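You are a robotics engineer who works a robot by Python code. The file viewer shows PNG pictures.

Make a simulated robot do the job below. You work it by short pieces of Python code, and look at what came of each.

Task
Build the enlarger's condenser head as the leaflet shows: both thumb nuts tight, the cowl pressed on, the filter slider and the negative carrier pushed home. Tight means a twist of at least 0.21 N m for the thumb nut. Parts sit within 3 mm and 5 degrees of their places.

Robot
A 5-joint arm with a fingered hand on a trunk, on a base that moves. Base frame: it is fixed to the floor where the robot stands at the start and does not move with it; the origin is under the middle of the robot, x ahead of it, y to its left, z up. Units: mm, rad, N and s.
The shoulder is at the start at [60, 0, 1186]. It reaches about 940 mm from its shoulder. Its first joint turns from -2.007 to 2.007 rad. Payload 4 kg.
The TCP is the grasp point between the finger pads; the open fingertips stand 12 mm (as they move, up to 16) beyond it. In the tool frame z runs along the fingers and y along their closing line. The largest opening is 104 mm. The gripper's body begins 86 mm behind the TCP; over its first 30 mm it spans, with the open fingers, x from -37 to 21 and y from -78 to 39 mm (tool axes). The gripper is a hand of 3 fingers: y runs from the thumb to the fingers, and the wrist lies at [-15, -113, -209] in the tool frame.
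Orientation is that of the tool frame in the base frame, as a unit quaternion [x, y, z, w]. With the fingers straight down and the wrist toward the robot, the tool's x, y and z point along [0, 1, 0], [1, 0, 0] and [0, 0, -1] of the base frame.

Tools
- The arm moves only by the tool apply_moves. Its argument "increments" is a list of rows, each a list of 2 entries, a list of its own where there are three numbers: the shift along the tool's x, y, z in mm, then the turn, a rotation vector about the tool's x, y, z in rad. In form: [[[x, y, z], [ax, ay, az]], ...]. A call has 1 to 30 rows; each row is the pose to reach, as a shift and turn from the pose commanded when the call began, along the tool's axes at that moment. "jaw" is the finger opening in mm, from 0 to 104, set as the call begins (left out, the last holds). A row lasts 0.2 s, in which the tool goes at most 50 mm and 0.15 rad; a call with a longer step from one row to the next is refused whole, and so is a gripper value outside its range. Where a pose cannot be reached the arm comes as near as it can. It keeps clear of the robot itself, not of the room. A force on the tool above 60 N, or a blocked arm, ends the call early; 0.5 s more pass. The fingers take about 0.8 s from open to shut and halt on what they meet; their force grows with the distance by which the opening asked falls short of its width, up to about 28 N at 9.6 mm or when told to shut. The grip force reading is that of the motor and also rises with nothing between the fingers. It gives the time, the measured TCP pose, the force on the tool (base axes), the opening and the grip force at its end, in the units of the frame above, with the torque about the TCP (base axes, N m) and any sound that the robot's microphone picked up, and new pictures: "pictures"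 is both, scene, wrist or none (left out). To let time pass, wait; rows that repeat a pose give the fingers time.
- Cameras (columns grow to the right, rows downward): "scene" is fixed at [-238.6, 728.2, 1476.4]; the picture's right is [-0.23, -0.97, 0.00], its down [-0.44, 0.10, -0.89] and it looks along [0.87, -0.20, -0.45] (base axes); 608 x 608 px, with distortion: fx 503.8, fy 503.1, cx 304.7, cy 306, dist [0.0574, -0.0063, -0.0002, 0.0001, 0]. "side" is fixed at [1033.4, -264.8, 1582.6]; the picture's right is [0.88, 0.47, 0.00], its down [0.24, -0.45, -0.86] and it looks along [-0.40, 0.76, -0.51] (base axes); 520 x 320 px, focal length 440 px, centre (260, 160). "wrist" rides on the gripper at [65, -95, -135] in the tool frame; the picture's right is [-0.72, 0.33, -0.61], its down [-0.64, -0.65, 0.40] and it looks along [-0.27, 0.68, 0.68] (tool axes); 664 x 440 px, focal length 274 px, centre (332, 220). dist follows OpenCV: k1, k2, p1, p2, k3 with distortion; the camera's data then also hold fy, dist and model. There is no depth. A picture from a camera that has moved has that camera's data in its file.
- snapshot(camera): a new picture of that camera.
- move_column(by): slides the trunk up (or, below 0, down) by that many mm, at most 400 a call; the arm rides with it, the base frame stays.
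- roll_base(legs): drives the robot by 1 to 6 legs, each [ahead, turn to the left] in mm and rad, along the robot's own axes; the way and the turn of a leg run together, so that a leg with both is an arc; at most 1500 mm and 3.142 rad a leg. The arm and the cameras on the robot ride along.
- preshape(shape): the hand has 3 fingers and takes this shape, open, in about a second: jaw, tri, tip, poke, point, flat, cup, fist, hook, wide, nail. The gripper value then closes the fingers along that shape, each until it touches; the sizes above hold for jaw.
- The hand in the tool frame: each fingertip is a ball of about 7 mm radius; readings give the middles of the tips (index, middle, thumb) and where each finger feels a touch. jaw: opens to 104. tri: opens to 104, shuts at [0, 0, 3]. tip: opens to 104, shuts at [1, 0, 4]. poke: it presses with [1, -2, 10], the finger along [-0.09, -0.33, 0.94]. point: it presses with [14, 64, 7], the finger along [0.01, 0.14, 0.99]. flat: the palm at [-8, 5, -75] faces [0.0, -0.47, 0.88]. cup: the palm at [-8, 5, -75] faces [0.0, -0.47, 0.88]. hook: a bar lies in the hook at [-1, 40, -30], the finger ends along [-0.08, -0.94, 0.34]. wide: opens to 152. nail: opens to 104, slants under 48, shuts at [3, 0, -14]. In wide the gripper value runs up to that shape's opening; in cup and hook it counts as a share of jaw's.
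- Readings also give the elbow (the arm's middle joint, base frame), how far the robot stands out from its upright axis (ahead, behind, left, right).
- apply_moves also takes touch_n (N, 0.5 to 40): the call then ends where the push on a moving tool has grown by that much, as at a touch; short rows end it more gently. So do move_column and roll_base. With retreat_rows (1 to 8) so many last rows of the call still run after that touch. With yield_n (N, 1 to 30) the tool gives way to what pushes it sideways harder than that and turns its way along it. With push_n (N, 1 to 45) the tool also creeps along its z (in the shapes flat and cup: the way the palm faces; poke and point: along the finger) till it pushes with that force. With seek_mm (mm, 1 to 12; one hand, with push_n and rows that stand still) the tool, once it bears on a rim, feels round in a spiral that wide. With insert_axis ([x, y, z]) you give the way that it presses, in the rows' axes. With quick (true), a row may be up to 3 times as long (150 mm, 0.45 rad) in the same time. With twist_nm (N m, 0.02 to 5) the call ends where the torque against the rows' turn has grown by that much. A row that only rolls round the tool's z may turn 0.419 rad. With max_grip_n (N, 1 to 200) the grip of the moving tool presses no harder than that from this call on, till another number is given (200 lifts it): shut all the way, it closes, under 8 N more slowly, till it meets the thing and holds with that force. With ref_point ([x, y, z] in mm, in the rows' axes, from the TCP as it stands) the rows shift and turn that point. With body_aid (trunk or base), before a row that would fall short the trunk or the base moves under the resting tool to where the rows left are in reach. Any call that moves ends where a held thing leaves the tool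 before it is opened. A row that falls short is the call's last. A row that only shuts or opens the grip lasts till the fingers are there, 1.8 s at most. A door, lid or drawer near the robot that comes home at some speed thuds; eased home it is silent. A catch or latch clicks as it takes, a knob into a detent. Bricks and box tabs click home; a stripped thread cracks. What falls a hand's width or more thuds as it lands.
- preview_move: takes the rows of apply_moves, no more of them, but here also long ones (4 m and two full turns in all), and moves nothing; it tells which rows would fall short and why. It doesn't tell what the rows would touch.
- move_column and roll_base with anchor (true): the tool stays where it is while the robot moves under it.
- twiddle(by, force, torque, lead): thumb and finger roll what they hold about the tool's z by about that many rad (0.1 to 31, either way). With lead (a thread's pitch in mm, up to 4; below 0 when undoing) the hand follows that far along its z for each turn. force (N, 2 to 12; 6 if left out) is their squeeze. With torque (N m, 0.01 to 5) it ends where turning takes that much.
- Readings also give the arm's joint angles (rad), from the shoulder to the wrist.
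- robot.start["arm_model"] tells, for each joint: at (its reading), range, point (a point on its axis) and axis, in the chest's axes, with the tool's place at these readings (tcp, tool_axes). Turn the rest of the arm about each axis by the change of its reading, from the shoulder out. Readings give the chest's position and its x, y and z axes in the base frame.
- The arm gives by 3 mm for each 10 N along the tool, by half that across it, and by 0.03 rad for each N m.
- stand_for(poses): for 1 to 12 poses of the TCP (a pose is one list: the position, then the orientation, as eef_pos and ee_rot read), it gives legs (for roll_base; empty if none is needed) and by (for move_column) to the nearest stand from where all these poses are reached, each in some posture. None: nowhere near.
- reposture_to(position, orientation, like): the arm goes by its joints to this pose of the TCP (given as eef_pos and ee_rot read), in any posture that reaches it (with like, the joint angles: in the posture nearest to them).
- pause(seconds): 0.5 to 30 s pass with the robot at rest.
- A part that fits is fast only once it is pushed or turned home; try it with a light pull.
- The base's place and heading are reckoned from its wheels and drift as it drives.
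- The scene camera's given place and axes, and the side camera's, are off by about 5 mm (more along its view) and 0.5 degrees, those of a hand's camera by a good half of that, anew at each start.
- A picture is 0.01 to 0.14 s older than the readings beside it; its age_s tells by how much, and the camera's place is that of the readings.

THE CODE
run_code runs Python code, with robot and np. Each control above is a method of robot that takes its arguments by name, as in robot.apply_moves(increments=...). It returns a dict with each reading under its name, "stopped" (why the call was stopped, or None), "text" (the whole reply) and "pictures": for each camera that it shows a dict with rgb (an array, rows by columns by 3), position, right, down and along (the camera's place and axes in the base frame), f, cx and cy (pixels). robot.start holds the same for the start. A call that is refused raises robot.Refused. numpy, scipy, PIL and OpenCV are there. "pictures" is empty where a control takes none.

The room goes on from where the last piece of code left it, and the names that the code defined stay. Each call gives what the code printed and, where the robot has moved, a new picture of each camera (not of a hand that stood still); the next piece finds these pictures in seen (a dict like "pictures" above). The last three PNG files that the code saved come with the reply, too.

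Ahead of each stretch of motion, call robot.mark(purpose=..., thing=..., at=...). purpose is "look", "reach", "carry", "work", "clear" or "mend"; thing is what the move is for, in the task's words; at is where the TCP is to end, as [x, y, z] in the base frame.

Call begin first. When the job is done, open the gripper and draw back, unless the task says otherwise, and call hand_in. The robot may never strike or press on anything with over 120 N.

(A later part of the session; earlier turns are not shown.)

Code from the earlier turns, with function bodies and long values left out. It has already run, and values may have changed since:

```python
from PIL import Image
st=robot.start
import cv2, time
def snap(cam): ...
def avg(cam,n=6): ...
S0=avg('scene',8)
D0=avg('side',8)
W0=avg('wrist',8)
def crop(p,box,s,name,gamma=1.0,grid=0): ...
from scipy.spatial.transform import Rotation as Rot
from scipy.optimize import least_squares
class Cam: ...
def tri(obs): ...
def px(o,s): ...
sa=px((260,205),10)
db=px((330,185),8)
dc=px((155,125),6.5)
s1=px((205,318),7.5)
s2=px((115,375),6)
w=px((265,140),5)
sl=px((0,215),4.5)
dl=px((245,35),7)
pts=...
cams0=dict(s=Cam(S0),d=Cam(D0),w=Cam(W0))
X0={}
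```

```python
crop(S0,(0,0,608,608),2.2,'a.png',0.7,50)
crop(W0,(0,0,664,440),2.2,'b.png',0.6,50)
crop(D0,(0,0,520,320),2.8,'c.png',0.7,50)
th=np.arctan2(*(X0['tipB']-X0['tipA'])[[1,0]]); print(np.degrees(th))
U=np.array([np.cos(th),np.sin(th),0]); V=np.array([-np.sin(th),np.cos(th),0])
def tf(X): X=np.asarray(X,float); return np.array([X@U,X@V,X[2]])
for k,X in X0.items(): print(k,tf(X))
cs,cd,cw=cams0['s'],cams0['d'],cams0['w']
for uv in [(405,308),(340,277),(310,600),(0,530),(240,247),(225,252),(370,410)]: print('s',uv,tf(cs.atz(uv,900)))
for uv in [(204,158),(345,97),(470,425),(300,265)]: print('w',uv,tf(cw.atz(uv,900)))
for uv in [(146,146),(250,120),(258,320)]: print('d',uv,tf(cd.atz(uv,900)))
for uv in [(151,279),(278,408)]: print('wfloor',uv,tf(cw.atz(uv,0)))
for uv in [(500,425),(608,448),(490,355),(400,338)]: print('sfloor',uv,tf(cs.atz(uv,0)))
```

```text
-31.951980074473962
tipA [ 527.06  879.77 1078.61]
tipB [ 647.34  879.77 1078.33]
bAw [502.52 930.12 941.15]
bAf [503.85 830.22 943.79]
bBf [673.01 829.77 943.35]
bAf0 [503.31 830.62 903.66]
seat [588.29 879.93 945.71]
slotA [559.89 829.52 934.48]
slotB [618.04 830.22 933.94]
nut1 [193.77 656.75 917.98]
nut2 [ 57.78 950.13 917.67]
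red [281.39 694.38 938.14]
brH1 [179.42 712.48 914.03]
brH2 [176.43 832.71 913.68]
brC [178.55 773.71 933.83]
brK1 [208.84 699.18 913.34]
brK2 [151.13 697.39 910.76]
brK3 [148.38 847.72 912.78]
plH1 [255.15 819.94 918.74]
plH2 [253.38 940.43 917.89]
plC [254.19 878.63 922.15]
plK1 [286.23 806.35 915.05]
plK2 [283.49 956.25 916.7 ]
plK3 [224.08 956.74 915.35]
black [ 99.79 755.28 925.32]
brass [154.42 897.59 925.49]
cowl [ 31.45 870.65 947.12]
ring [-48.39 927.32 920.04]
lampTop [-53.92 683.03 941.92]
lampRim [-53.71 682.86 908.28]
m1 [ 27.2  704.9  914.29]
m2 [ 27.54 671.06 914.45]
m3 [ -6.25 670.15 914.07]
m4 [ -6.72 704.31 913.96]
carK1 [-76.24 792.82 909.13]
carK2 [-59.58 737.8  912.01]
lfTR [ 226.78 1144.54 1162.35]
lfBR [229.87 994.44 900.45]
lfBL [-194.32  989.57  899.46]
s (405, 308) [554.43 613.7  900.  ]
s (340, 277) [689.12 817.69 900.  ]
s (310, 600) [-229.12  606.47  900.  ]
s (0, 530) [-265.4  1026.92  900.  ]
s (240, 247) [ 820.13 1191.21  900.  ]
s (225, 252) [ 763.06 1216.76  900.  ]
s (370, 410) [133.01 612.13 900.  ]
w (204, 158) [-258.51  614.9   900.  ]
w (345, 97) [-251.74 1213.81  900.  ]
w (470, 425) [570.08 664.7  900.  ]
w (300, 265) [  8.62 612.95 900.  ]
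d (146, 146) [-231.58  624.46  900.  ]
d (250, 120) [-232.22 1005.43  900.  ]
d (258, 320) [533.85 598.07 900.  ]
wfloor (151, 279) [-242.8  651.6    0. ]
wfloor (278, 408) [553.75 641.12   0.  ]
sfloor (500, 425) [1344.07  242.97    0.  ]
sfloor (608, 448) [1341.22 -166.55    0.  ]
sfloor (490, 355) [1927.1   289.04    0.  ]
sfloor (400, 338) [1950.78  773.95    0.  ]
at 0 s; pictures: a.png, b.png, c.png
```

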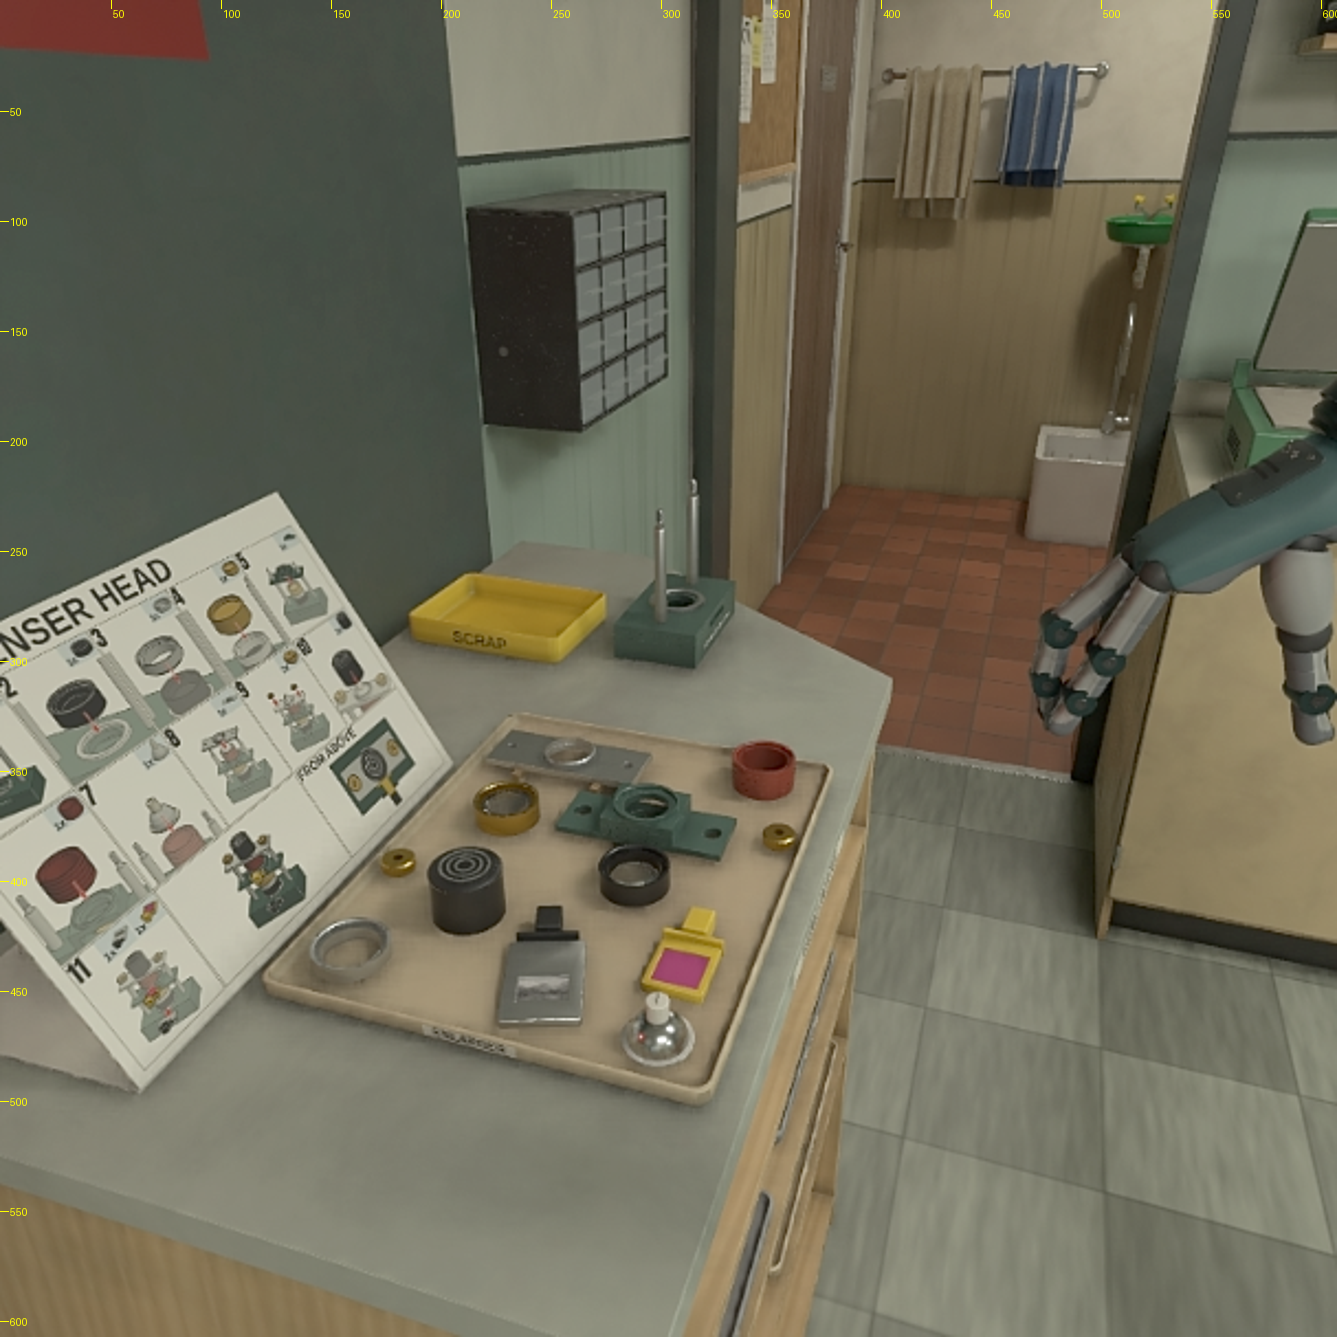

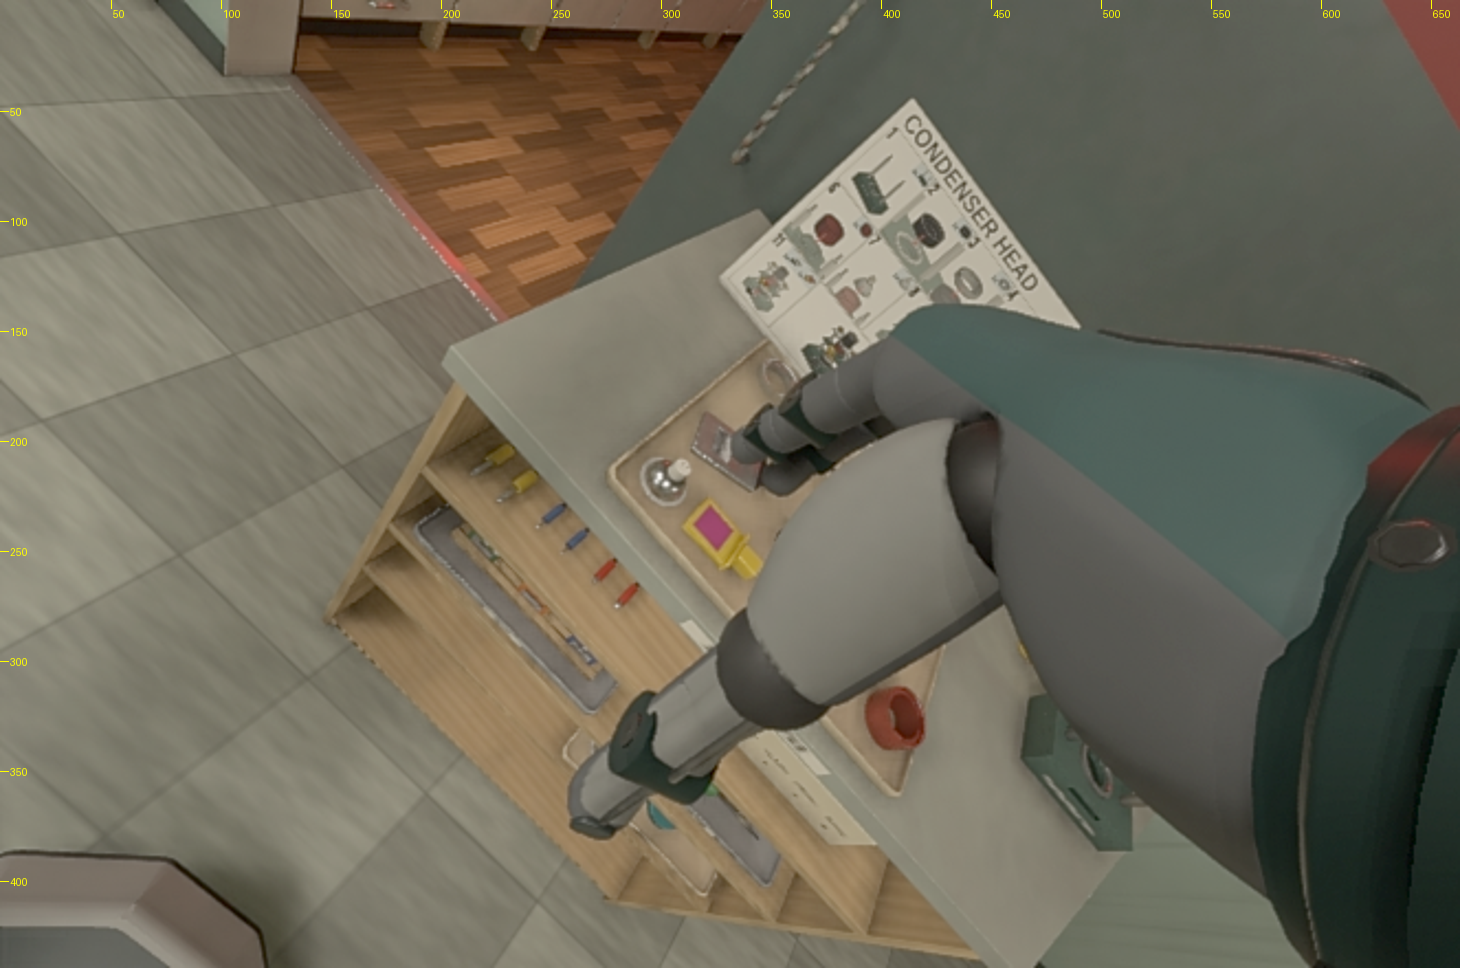

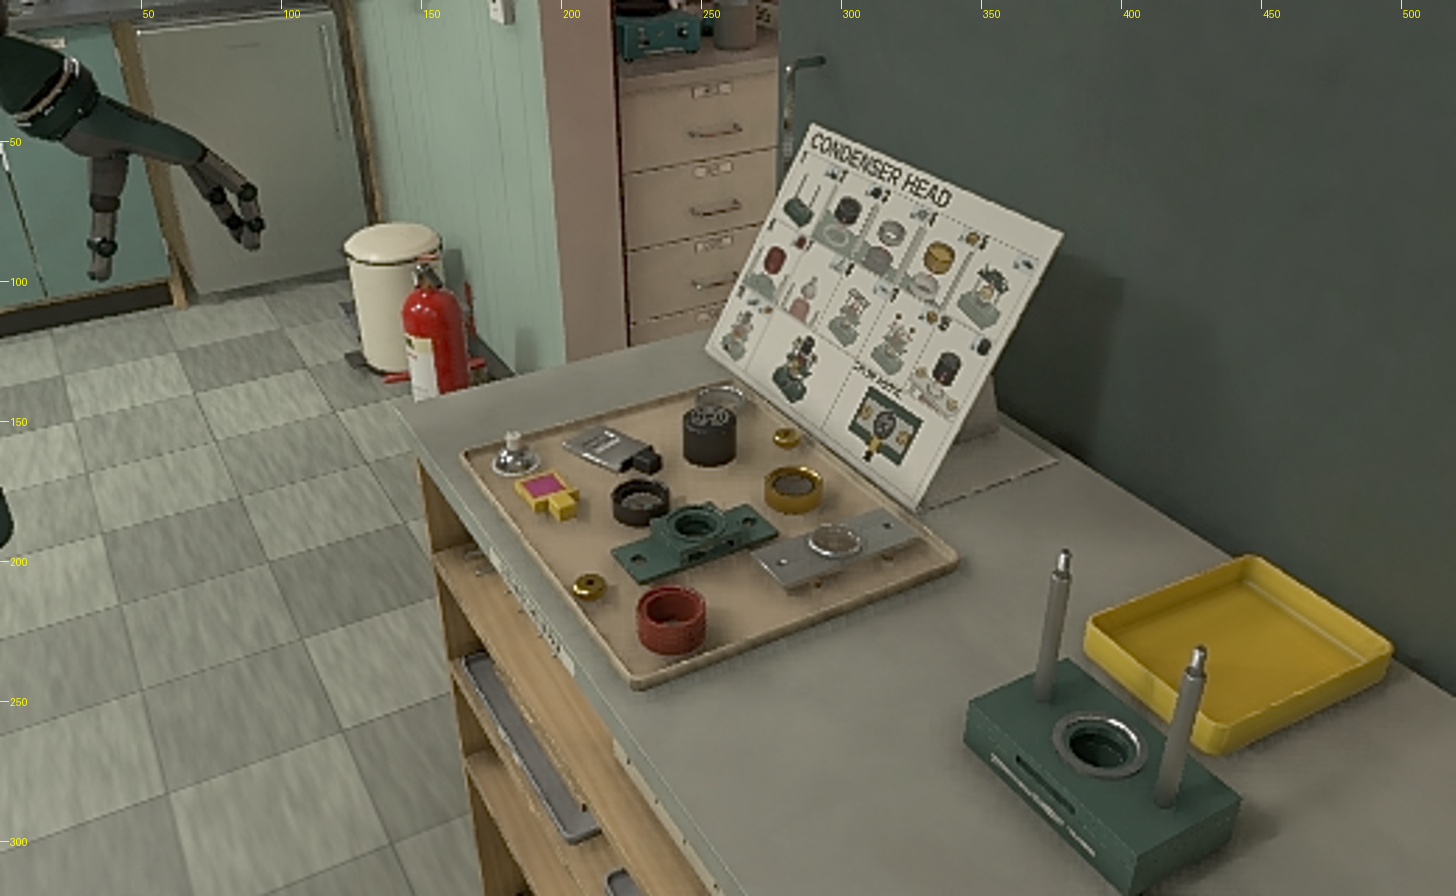

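```python
BL,BR,TR=X0['lfBL'],X0['lfBR'],X0['lfTR']; TL=BL+TR-BR
def rect(c,img,O,ex,ey,W,H,gamma=0.8):
    g=np.stack(np.meshgrid((np.arange(W)+.5)/W,(np.arange(H)+.5)/H),-1)
    Xs=O+g[...,:1]*ex+g[...,1:]*ey
    uv=(c.proj(Xs)-0.5).astype(np.float32)
    out=cv2.remap(img,uv[...,0],uv[...,1],cv2.INTER_LANCZOS4)
    return (255*(out/255.)**gamma).astype(np.uint8)
Image.fromarray(rect(cs,S0['rgb'],TL,TR-TL,BL-TL,1680,1200)).save('a.png')
Image.fromarray(rect(cd,D0['rgb'],TL,TR-TL,BL-TL,1260,900)).save('b.png')
for z in (100,150,200,250,300,350):
    print(z,[cw.atz(uv,z) for uv in [(5,387),(78,390),(119,423),(122,439)]])
O=-130*U+1000*V; O[2]=912
Image.fromarray(np.vstack([rect(cs,S0['rgb'],O,480*U,-400*V,960,800),rect(cd,D0['rgb'],O,480*U,-400*V,960,800)])).save('c.png')
```

```text
100 [array([-88.29, 284.32, 100.  ]), array([ 71.11, 285.17, 100.  ]), array([208.6 , 204.75, 100.  ]), array([232.25, 165.16, 100.  ])]
150 [array([-81.24, 284.99, 150.  ]), array([ 71.72, 285.81, 150.  ]), array([203.66, 208.64, 150.  ]), array([226.36, 170.64, 150.  ])]
200 [array([-74.19, 285.66, 200.  ]), array([ 72.34, 286.45, 200.  ]), array([198.73, 212.52, 200.  ]), array([220.47, 176.13, 200.  ])]
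250 [array([-67.14, 286.34, 250.  ]), array([ 72.96, 287.09, 250.  ]), array([193.8 , 216.41, 250.  ]), array([214.58, 181.61, 250.  ])]
300 [array([-60.08, 287.01, 300.  ]), array([ 73.58, 287.73, 300.  ]), array([188.86, 220.3 , 300.  ]), array([208.69, 187.1 , 300.  ])]
350 [array([-53.03, 287.68, 350.  ]), array([ 74.19, 288.36, 350.  ]), array([183.93, 224.18, 350.  ]), array([202.81, 192.58, 350.  ])]
at 0 s; pictures: a.png, b.png, c.png
```

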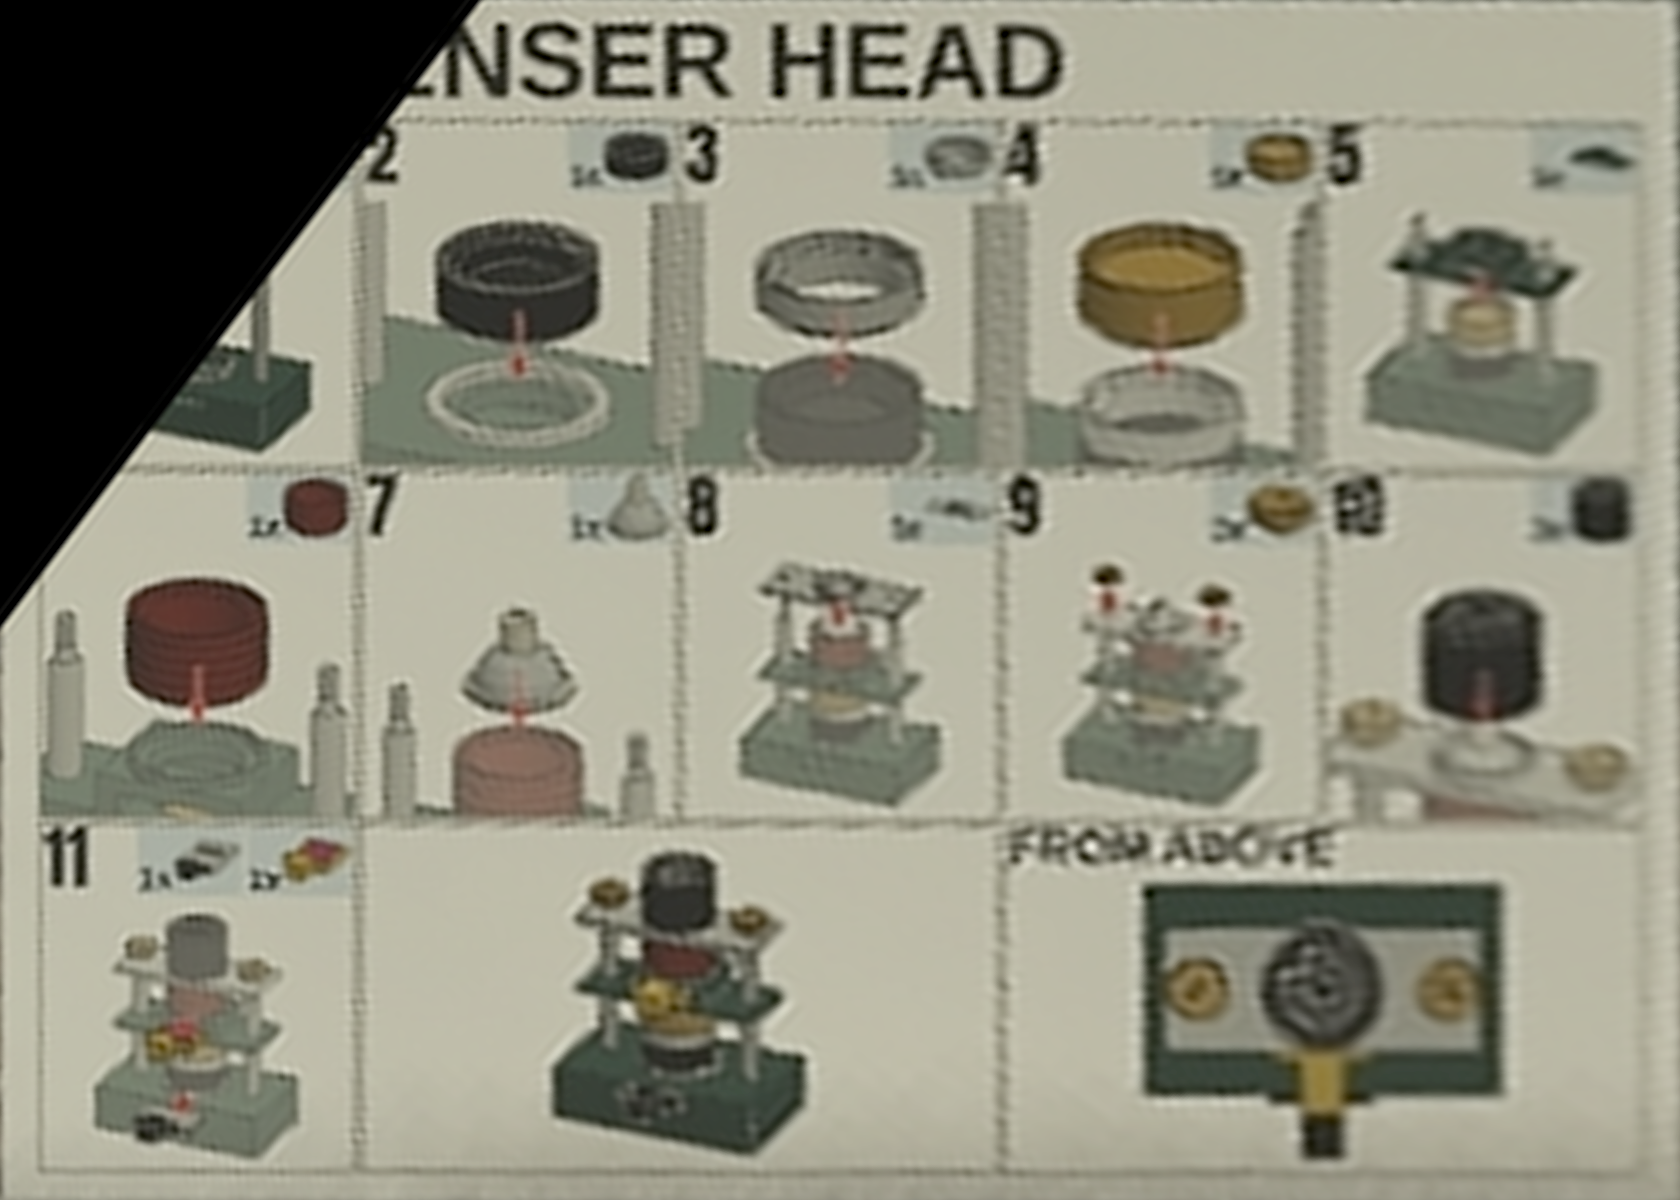

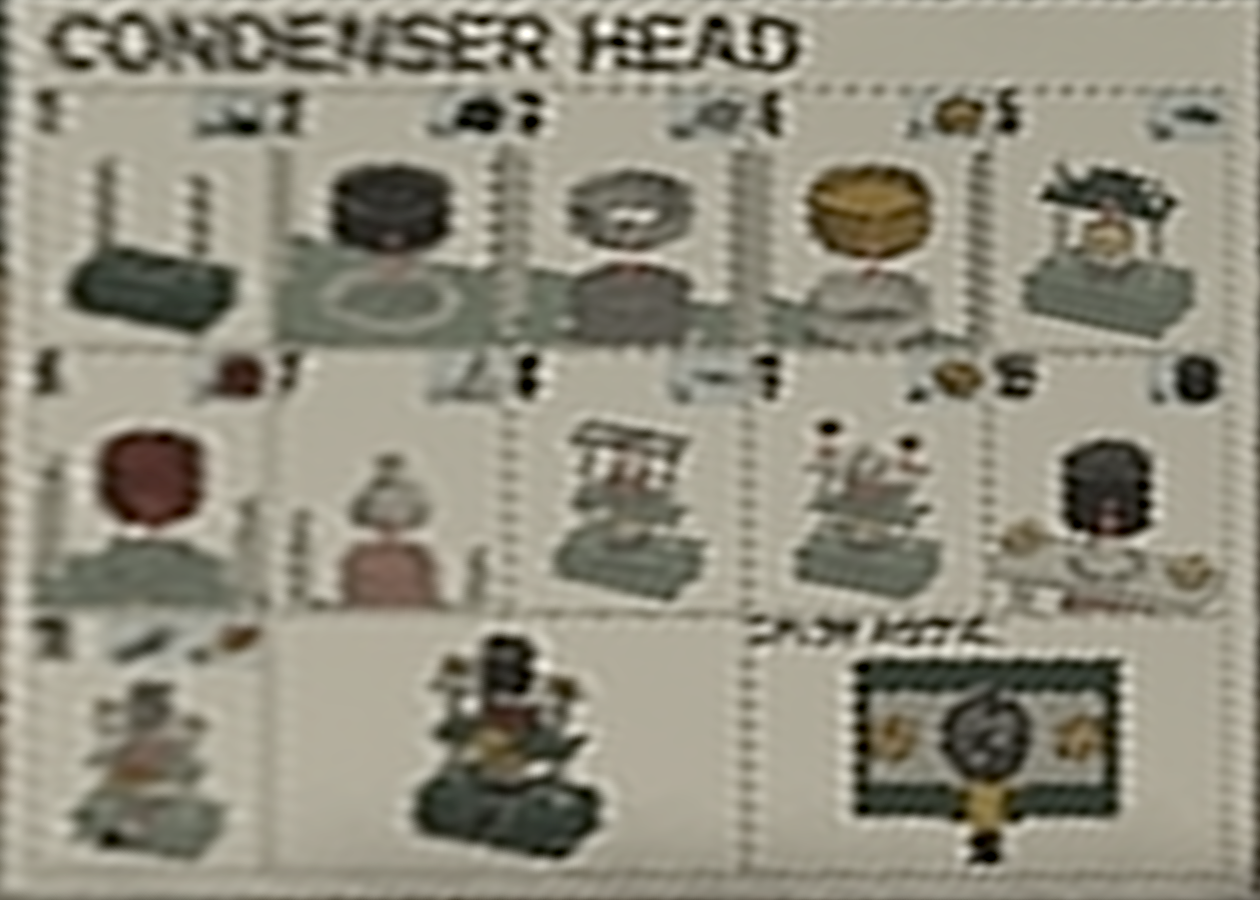

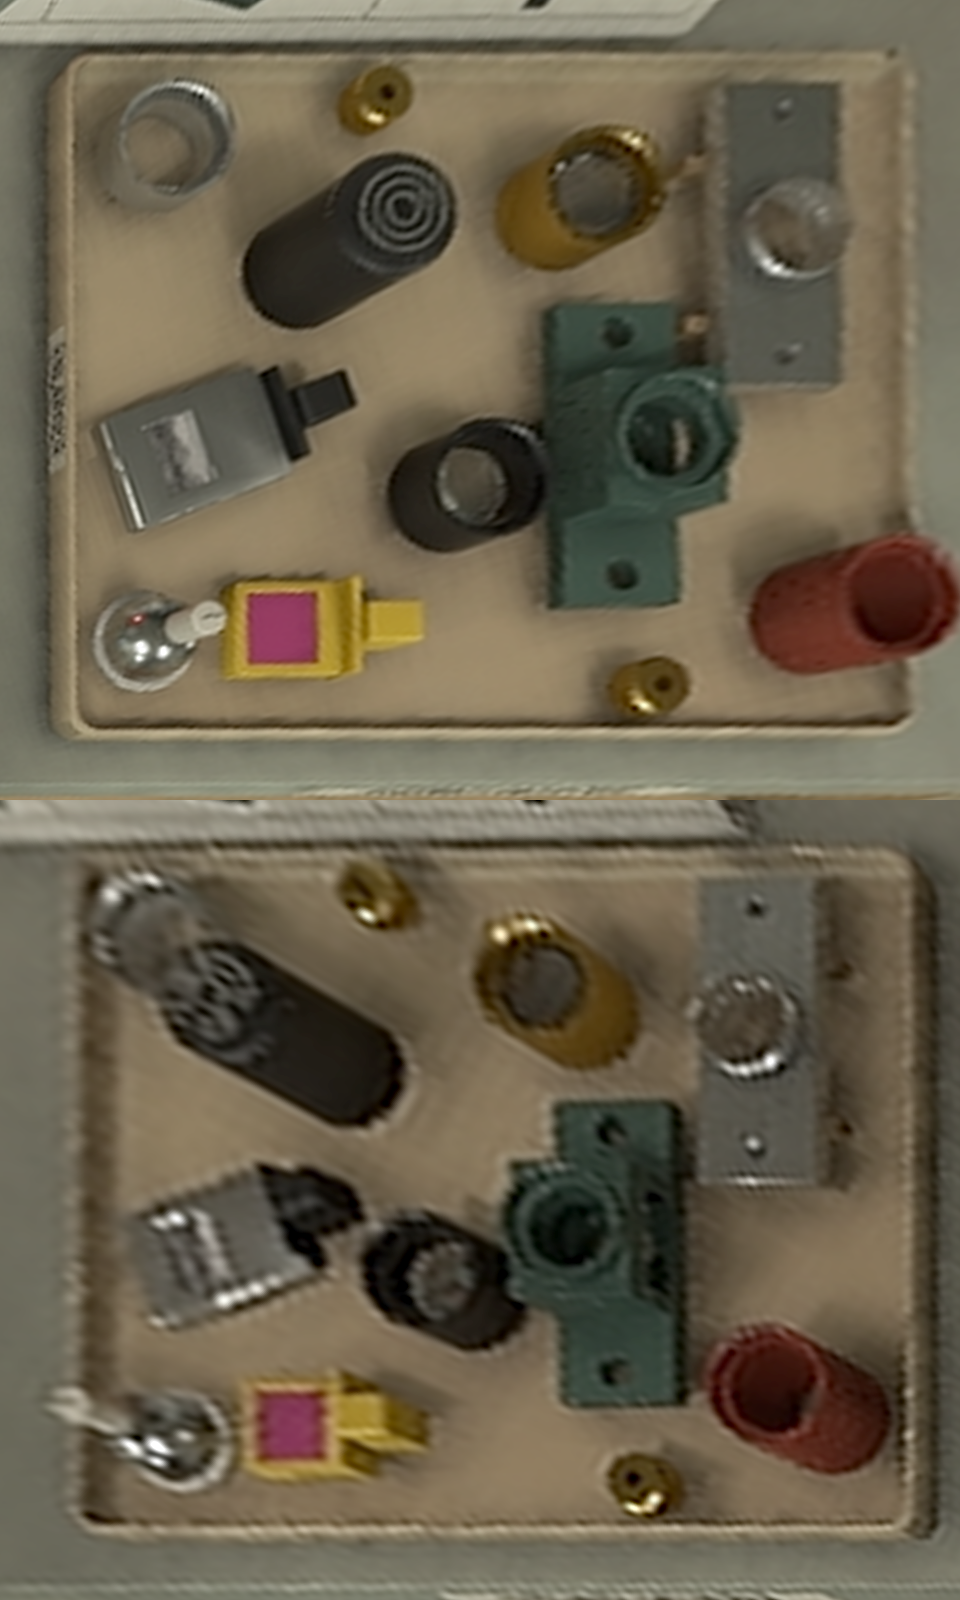

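```python
AM=st['arm_model']; JI=[0,1,3,5,6]
q0=np.array(AM['at'])[JI]; AX=np.array(AM['axis'])[JI]; AX/=np.linalg.norm(AX,axis=1)[:,None]; PT=np.array(AM['point'])[JI]; RG=np.array(AM['range'])[JI]
def mk(R,p):
    T=np.eye(4); T[:3,:3]=R; T[:3,3]=p; return T
def orth(R):
    u,_,v=np.linalg.svd(R); return u@v
inv=np.linalg.inv
M0=mk(orth(np.array(AM['tool_axes']).T),AM['tcp'])
def fk(q,links=False):
    T=np.eye(4); L=[]
    for i in range(5):
        L.append((T@np.r_[PT[i],1])[:3])
        R=Rot.from_rotvec(AX[i]*(q[i]-q0[i])).as_matrix(); T=T@mk(R,PT[i]-R@PT[i])
    return (T@M0,L) if links else T@M0
a_t=M0[:3,:3].T@AX[4]; w_t=(inv(M0)@np.r_[PT[3],1])[:3]; w2_t=(inv(M0)@np.r_[PT[4],1])[:3]
print(a_t,w_t,w2_t, np.cross(w2_t-w_t,a_t))
print('links',np.linalg.norm(PT[2]-PT[1]),np.linalg.norm(PT[3]-PT[2]), 'plane off',[(p-PT[0])@AX[1] for p in PT], AX[4]@AX[1])
def pose(r): return mk(Rot.from_quat(r['ee_rot']).as_matrix(),r['eef_pos'])
def chest(r): return mk(orth(np.array(r['chest axes']).T),r['chest position'])
print(inv(pose(st))@chest(st)@M0)
Tw=mk(cw.R.T,cw.C); print(np.round(inv(pose(st))@Tw,4))
r=robot.preview_move(increments=[[[0,50,0],[0,0,0]],[[50,0,0],[0,0,0]],[[0,0,0],[0,0,0.02]],[[0,0,0],[0,0,0.05]],[[0,0,0],[0,0,0.1]]])
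print(r)
r=robot.stand_for(poses=[[484,588,920,0.7,0.7,0,0]]); print(r)
print([m for m in dir(robot) if not m.startswith('_')])
```

```text
[-0.   0.6  0.8] [ -15.06 -113.45 -209.24] [ -15.14  -71.33 -153.36] [ 0.01  0.07 -0.05]
links 341.4330681114528 356.59026907642897 plane off [np.float64(0.0), np.float64(0.01000057835016947), np.float64(-0.03027175066595582), np.float64(0.03524203810598569), np.float64(-0.05681328560731257)] -6.796234526452766e-05
[[ 1.    0.   -0.    0.1 ]
 [-0.    1.    0.   -1.43]
 [ 0.   -0.    1.   -0.76]
 [ 0.    0.    0.    1.  ]]
[[  -0.72   -0.64   -0.27   65.39]
 [   0.33   -0.65    0.68  -95.01]
 [  -0.61    0.4     0.68 -135.75]
 [   0.      0.      0.      1.  ]]
{'stopped': None, 'text': "would fall short: row 2, 5 (row 2: the arm can't take that pose from this posture; short by 49.0 mm and 0.017 rad; no clear posture reaches the last pose from here; it does with the tool turned by [-0.471, 0.227, 0.0] rad about the base axes; with body_aid the robot looks for a place from which the rows are in reach)\nfingertips at the last pose, as now bent (base frame): [[201.0, 421.0, 1200.0], [217.0, 414.0, 1199.0], [154.0, 314.0, 1201.0]]", 'would fall short': "row 2, 5 (row 2: the arm can't take that pose from this posture; short by 49.0 mm and 0.017 rad; no clear posture reaches the last pose from here; it does with the tool turned by [-0.471, 0.227, 0.0] rad about the base axes; with body_aid the robot looks for a place from which the rows are in reach)", 'fingertips at the last pose, as now bent (base frame)': [[201.0, 421.0, 1200.0], [217.0, 414.0, 1199.0], [154.0, 314.0, 1201.0]], 'pictures': {}}
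{'stopped': None, 'text': 'legs: None\nby: None', 'legs': None, 'by': None, 'pictures': {}}
['Refused', 'start']
at 0 s; pictures: scene, wrist, side
```

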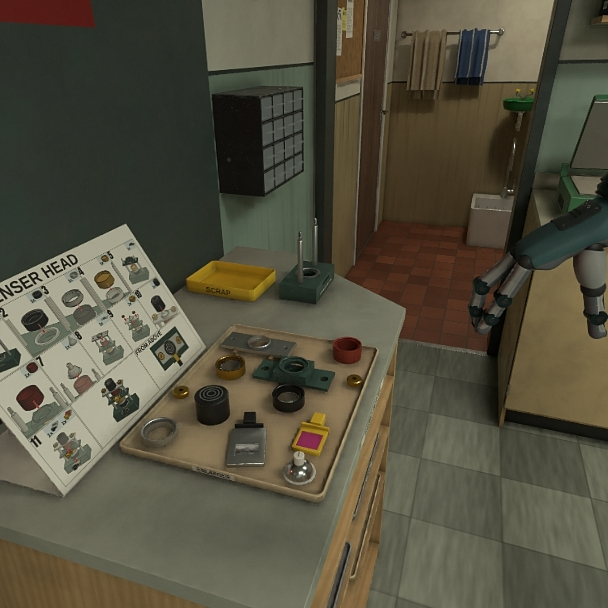

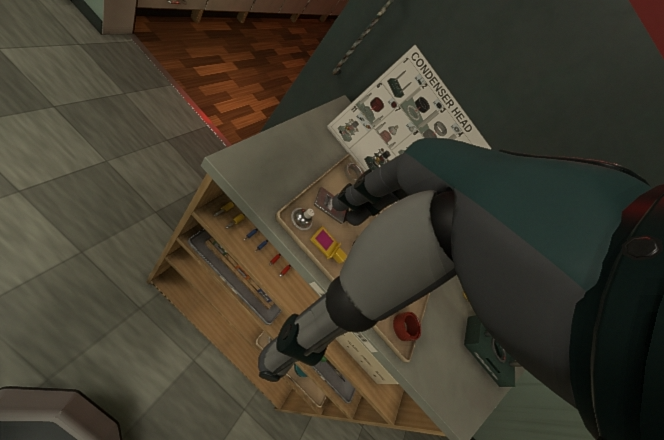

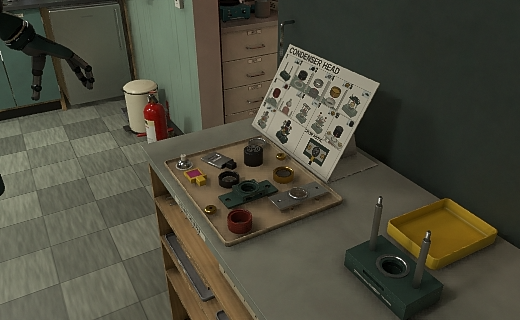

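```python
import pickle
def Rz(a): return Rot.from_rotvec([0,0,a]).as_matrix()
def Ry(a): return Rot.from_rotvec([0,a,0]).as_matrix()
def Rx(a): return Rot.from_rotvec([a,0,0]).as_matrix()
RD=np.array([[0,1,0],[1,0,0],[0,0,-1.]])
deg=np.degrees; rad=np.radians
T_TW=mk(Rz(-th),[0,0,0])      # table <- world
class G: pass
g=G(); g.T_TO=T_TW.copy(); g.r=st; g.cmd=pose(st); g.log=[]; g.views=[]
def ap(T,X): X=np.asarray(X,float); return X@T[:3,:3].T+T[:3,3]
def toO(X): return ap(inv(g.T_TO),X)
def toT(X): return ap(g.T_TO,X)
def shoulder(): return ap(chest(g.r),[60,0,0])
def feas(p,Rt=np.eye(3),S=None):
    """pose at p (odom) with tilt Rt (relative to fingers-down), yaw solved for the 5-joint arm"""
    S=shoulder() if S is None else S
    R0=RD@Rt; a=R0@a_t; w=R0@w_t
    d=np.asarray(p)[:2]-S[:2]; al=np.arctan2(a[1],a[0]); an=a[:2]/np.linalg.norm(a[:2])
    off=an[0]*w[1]-an[1]*w[0]     # wrist's offset to the left of the axis direction
    az=np.arctan2(d[1],d[0])+np.arcsin(off/np.linalg.norm(d))
    return mk(Rz(az-al)@R0,p)
def ik(T,C=None,q=None):
    C=chest(g.r) if C is None else C
    Tc=inv(C)@T; q=np.array(g.r['joint angles'])[JI] if q is None else q
    def f(q):
        F=fk(q); return np.r_[F[:3,3]-Tc[:3,3],300*Rot.from_matrix(F[:3,:3].T@Tc[:3,:3]).as_rotvec()]
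    s=least_squares(f,np.clip(q,RG[:,0]+1e-3,RG[:,1]-1e-3),bounds=(RG[:,0],RG[:,1])); return s.x,np.linalg.norm(s.fun)
def note(r):
    g.r=r; g.log.append({k:v for k,v in r.items() if k!='pictures'}); return r
def show(r=None):
    r=g.r if r is None else r
    T=g.T_TO@pose(r); y=T[:3,1]
    print('t',r['time_s'],'TCP(T)',T[:3,3],'yaw %.1f'%deg(np.arctan2(y[1],y[0])),'z',np.round(T[:3,2],3).tolist(),'F',r['ft_force'],'M',r['torque'],'w',r['gripper_width'],'gf',r['grip_force'],'stop',r['stopped'])
    std={'time_s','eef_pos','ee_rot','ft_force','torque','gripper_width','grip_force','shape','fingertips','joint angles','elbow','trunk travel left (down, up)','robot x, y, heading','stands out','chest position','chest axes','text','pictures','stopped','arm_model'}
    for k,v in r.items():
        if k not in std: print('   ',k,':',v)
def mark(purpose,thing,atT): robot.mark(purpose=purpose,thing=thing,at=[float(round(x,1)) for x in toO(atT)])
def base_T():
    C=g.T_TO@chest(g.r); return np.array([C[0,3],C[1,3],np.arctan2(C[1,0],C[0,0])])
def drive_sim(b,legs):
    b=np.array(b,float); out=[b.copy()]
    for L,t in legs:
        for i in range(40):
            h=b[2]+t/80; b+=[L/40*np.cos(h),L/40*np.sin(h),t/40]; out.append(b.copy())
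    return np.array(out)
b=base_T(); d=np.array([350,288])-b[:2]; turn=2*(np.arctan2(d[1],d[0])-b[2]); L=np.linalg.norm(d)*(turn/2)/np.sin(turn/2)
print(b,L,turn,drive_sim(b,[[L,turn]])[-1])
mark('reach','black lens cell',[100,755,916])
r=note(robot.roll_base(legs=[[float(L),float(turn)]])); print(r['text']); g.cmd=pose(r); show(); print(base_T())
```

```text
[ 0.14 -0.98  0.56] 455.10877216558873 0.2654156033082402 [350.   288.     0.82]
time_s: 2.8
eef_pos: [519.2, 464.8, 1203.4]
ee_rot: [0.045, 0.999, 0.0, -0.003]
ft_force: [-0.5, 0.0, -0.2]
torque: [0.02, 0.01, 0.0]
gripper_width: 103.4
grip_force: 0.0
shape: jaw
fingertips: [[6.2, 58.2, 2.8], [-11.4, 59.5, 3.9], [0.6, -59.5, 1.6]]
joint angles: [-1.215, -0.309, 0.0, 2.295, 0.0, 0.511, 0.012]
elbow: [499.1, 11.5, 1519.9]
trunk travel left (down, up): [-699.0, 291.0]
robot x, y, heading: [448.1, 61.1, 0.274]
stands out: [286.0, 286.0, 437.0, 326.0]
chest position: [446.9, 62.9, 1186.7]
chest axes: [[0.9623, 0.2719, 0.0007], [-0.2719, 0.9623, -0.0001], [-0.0007, -0.0001, 1.0]]
t 2.8 TCP(T) [ 194.56  669.14 1203.4 ] yaw 116.8 z [-0.005, -0.003, -1.0] F [-0.5, 0.0, -0.2] M [0.02, 0.01, 0.0] w 103.4 gf 0.0 stop None
[345.9  289.87   0.83]
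at 3 s; pictures: scene, wrist, side
```

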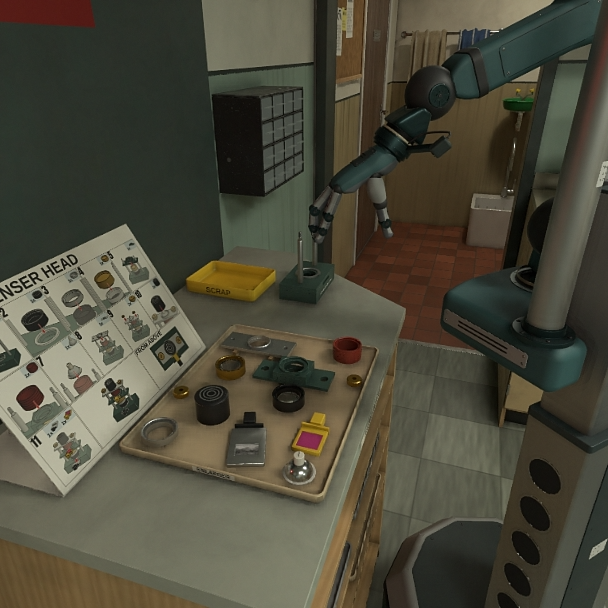

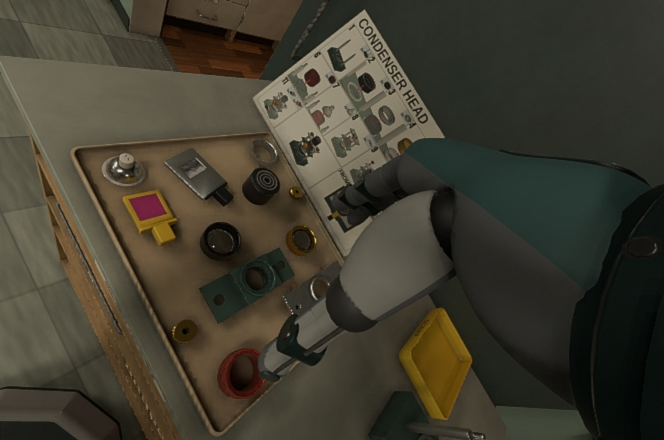

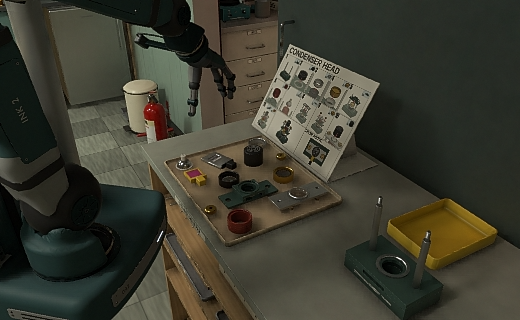

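```python
def grab(cams=('scene','side','wrist'),n=4,name=None):
    v={c:avg(c,n) for c in cams}; v['r']=g.r; v['T_TO']=g.T_TO.copy(); v['name']=name; g.views.append(v); return v
V1=grab(n=8,name='stand1')
crop(V1['wrist'],(90,120,320,270),6.5,'a.png',0.6,10)
crop(V1['wrist'],(160,215,350,405),7,'b.png',0.6,10)
crop(V1['scene'],(295,55,475,255),6,'c.png',0.6,10)
```

```text
at 3 s; pictures: a.png, b.png, c.png
```

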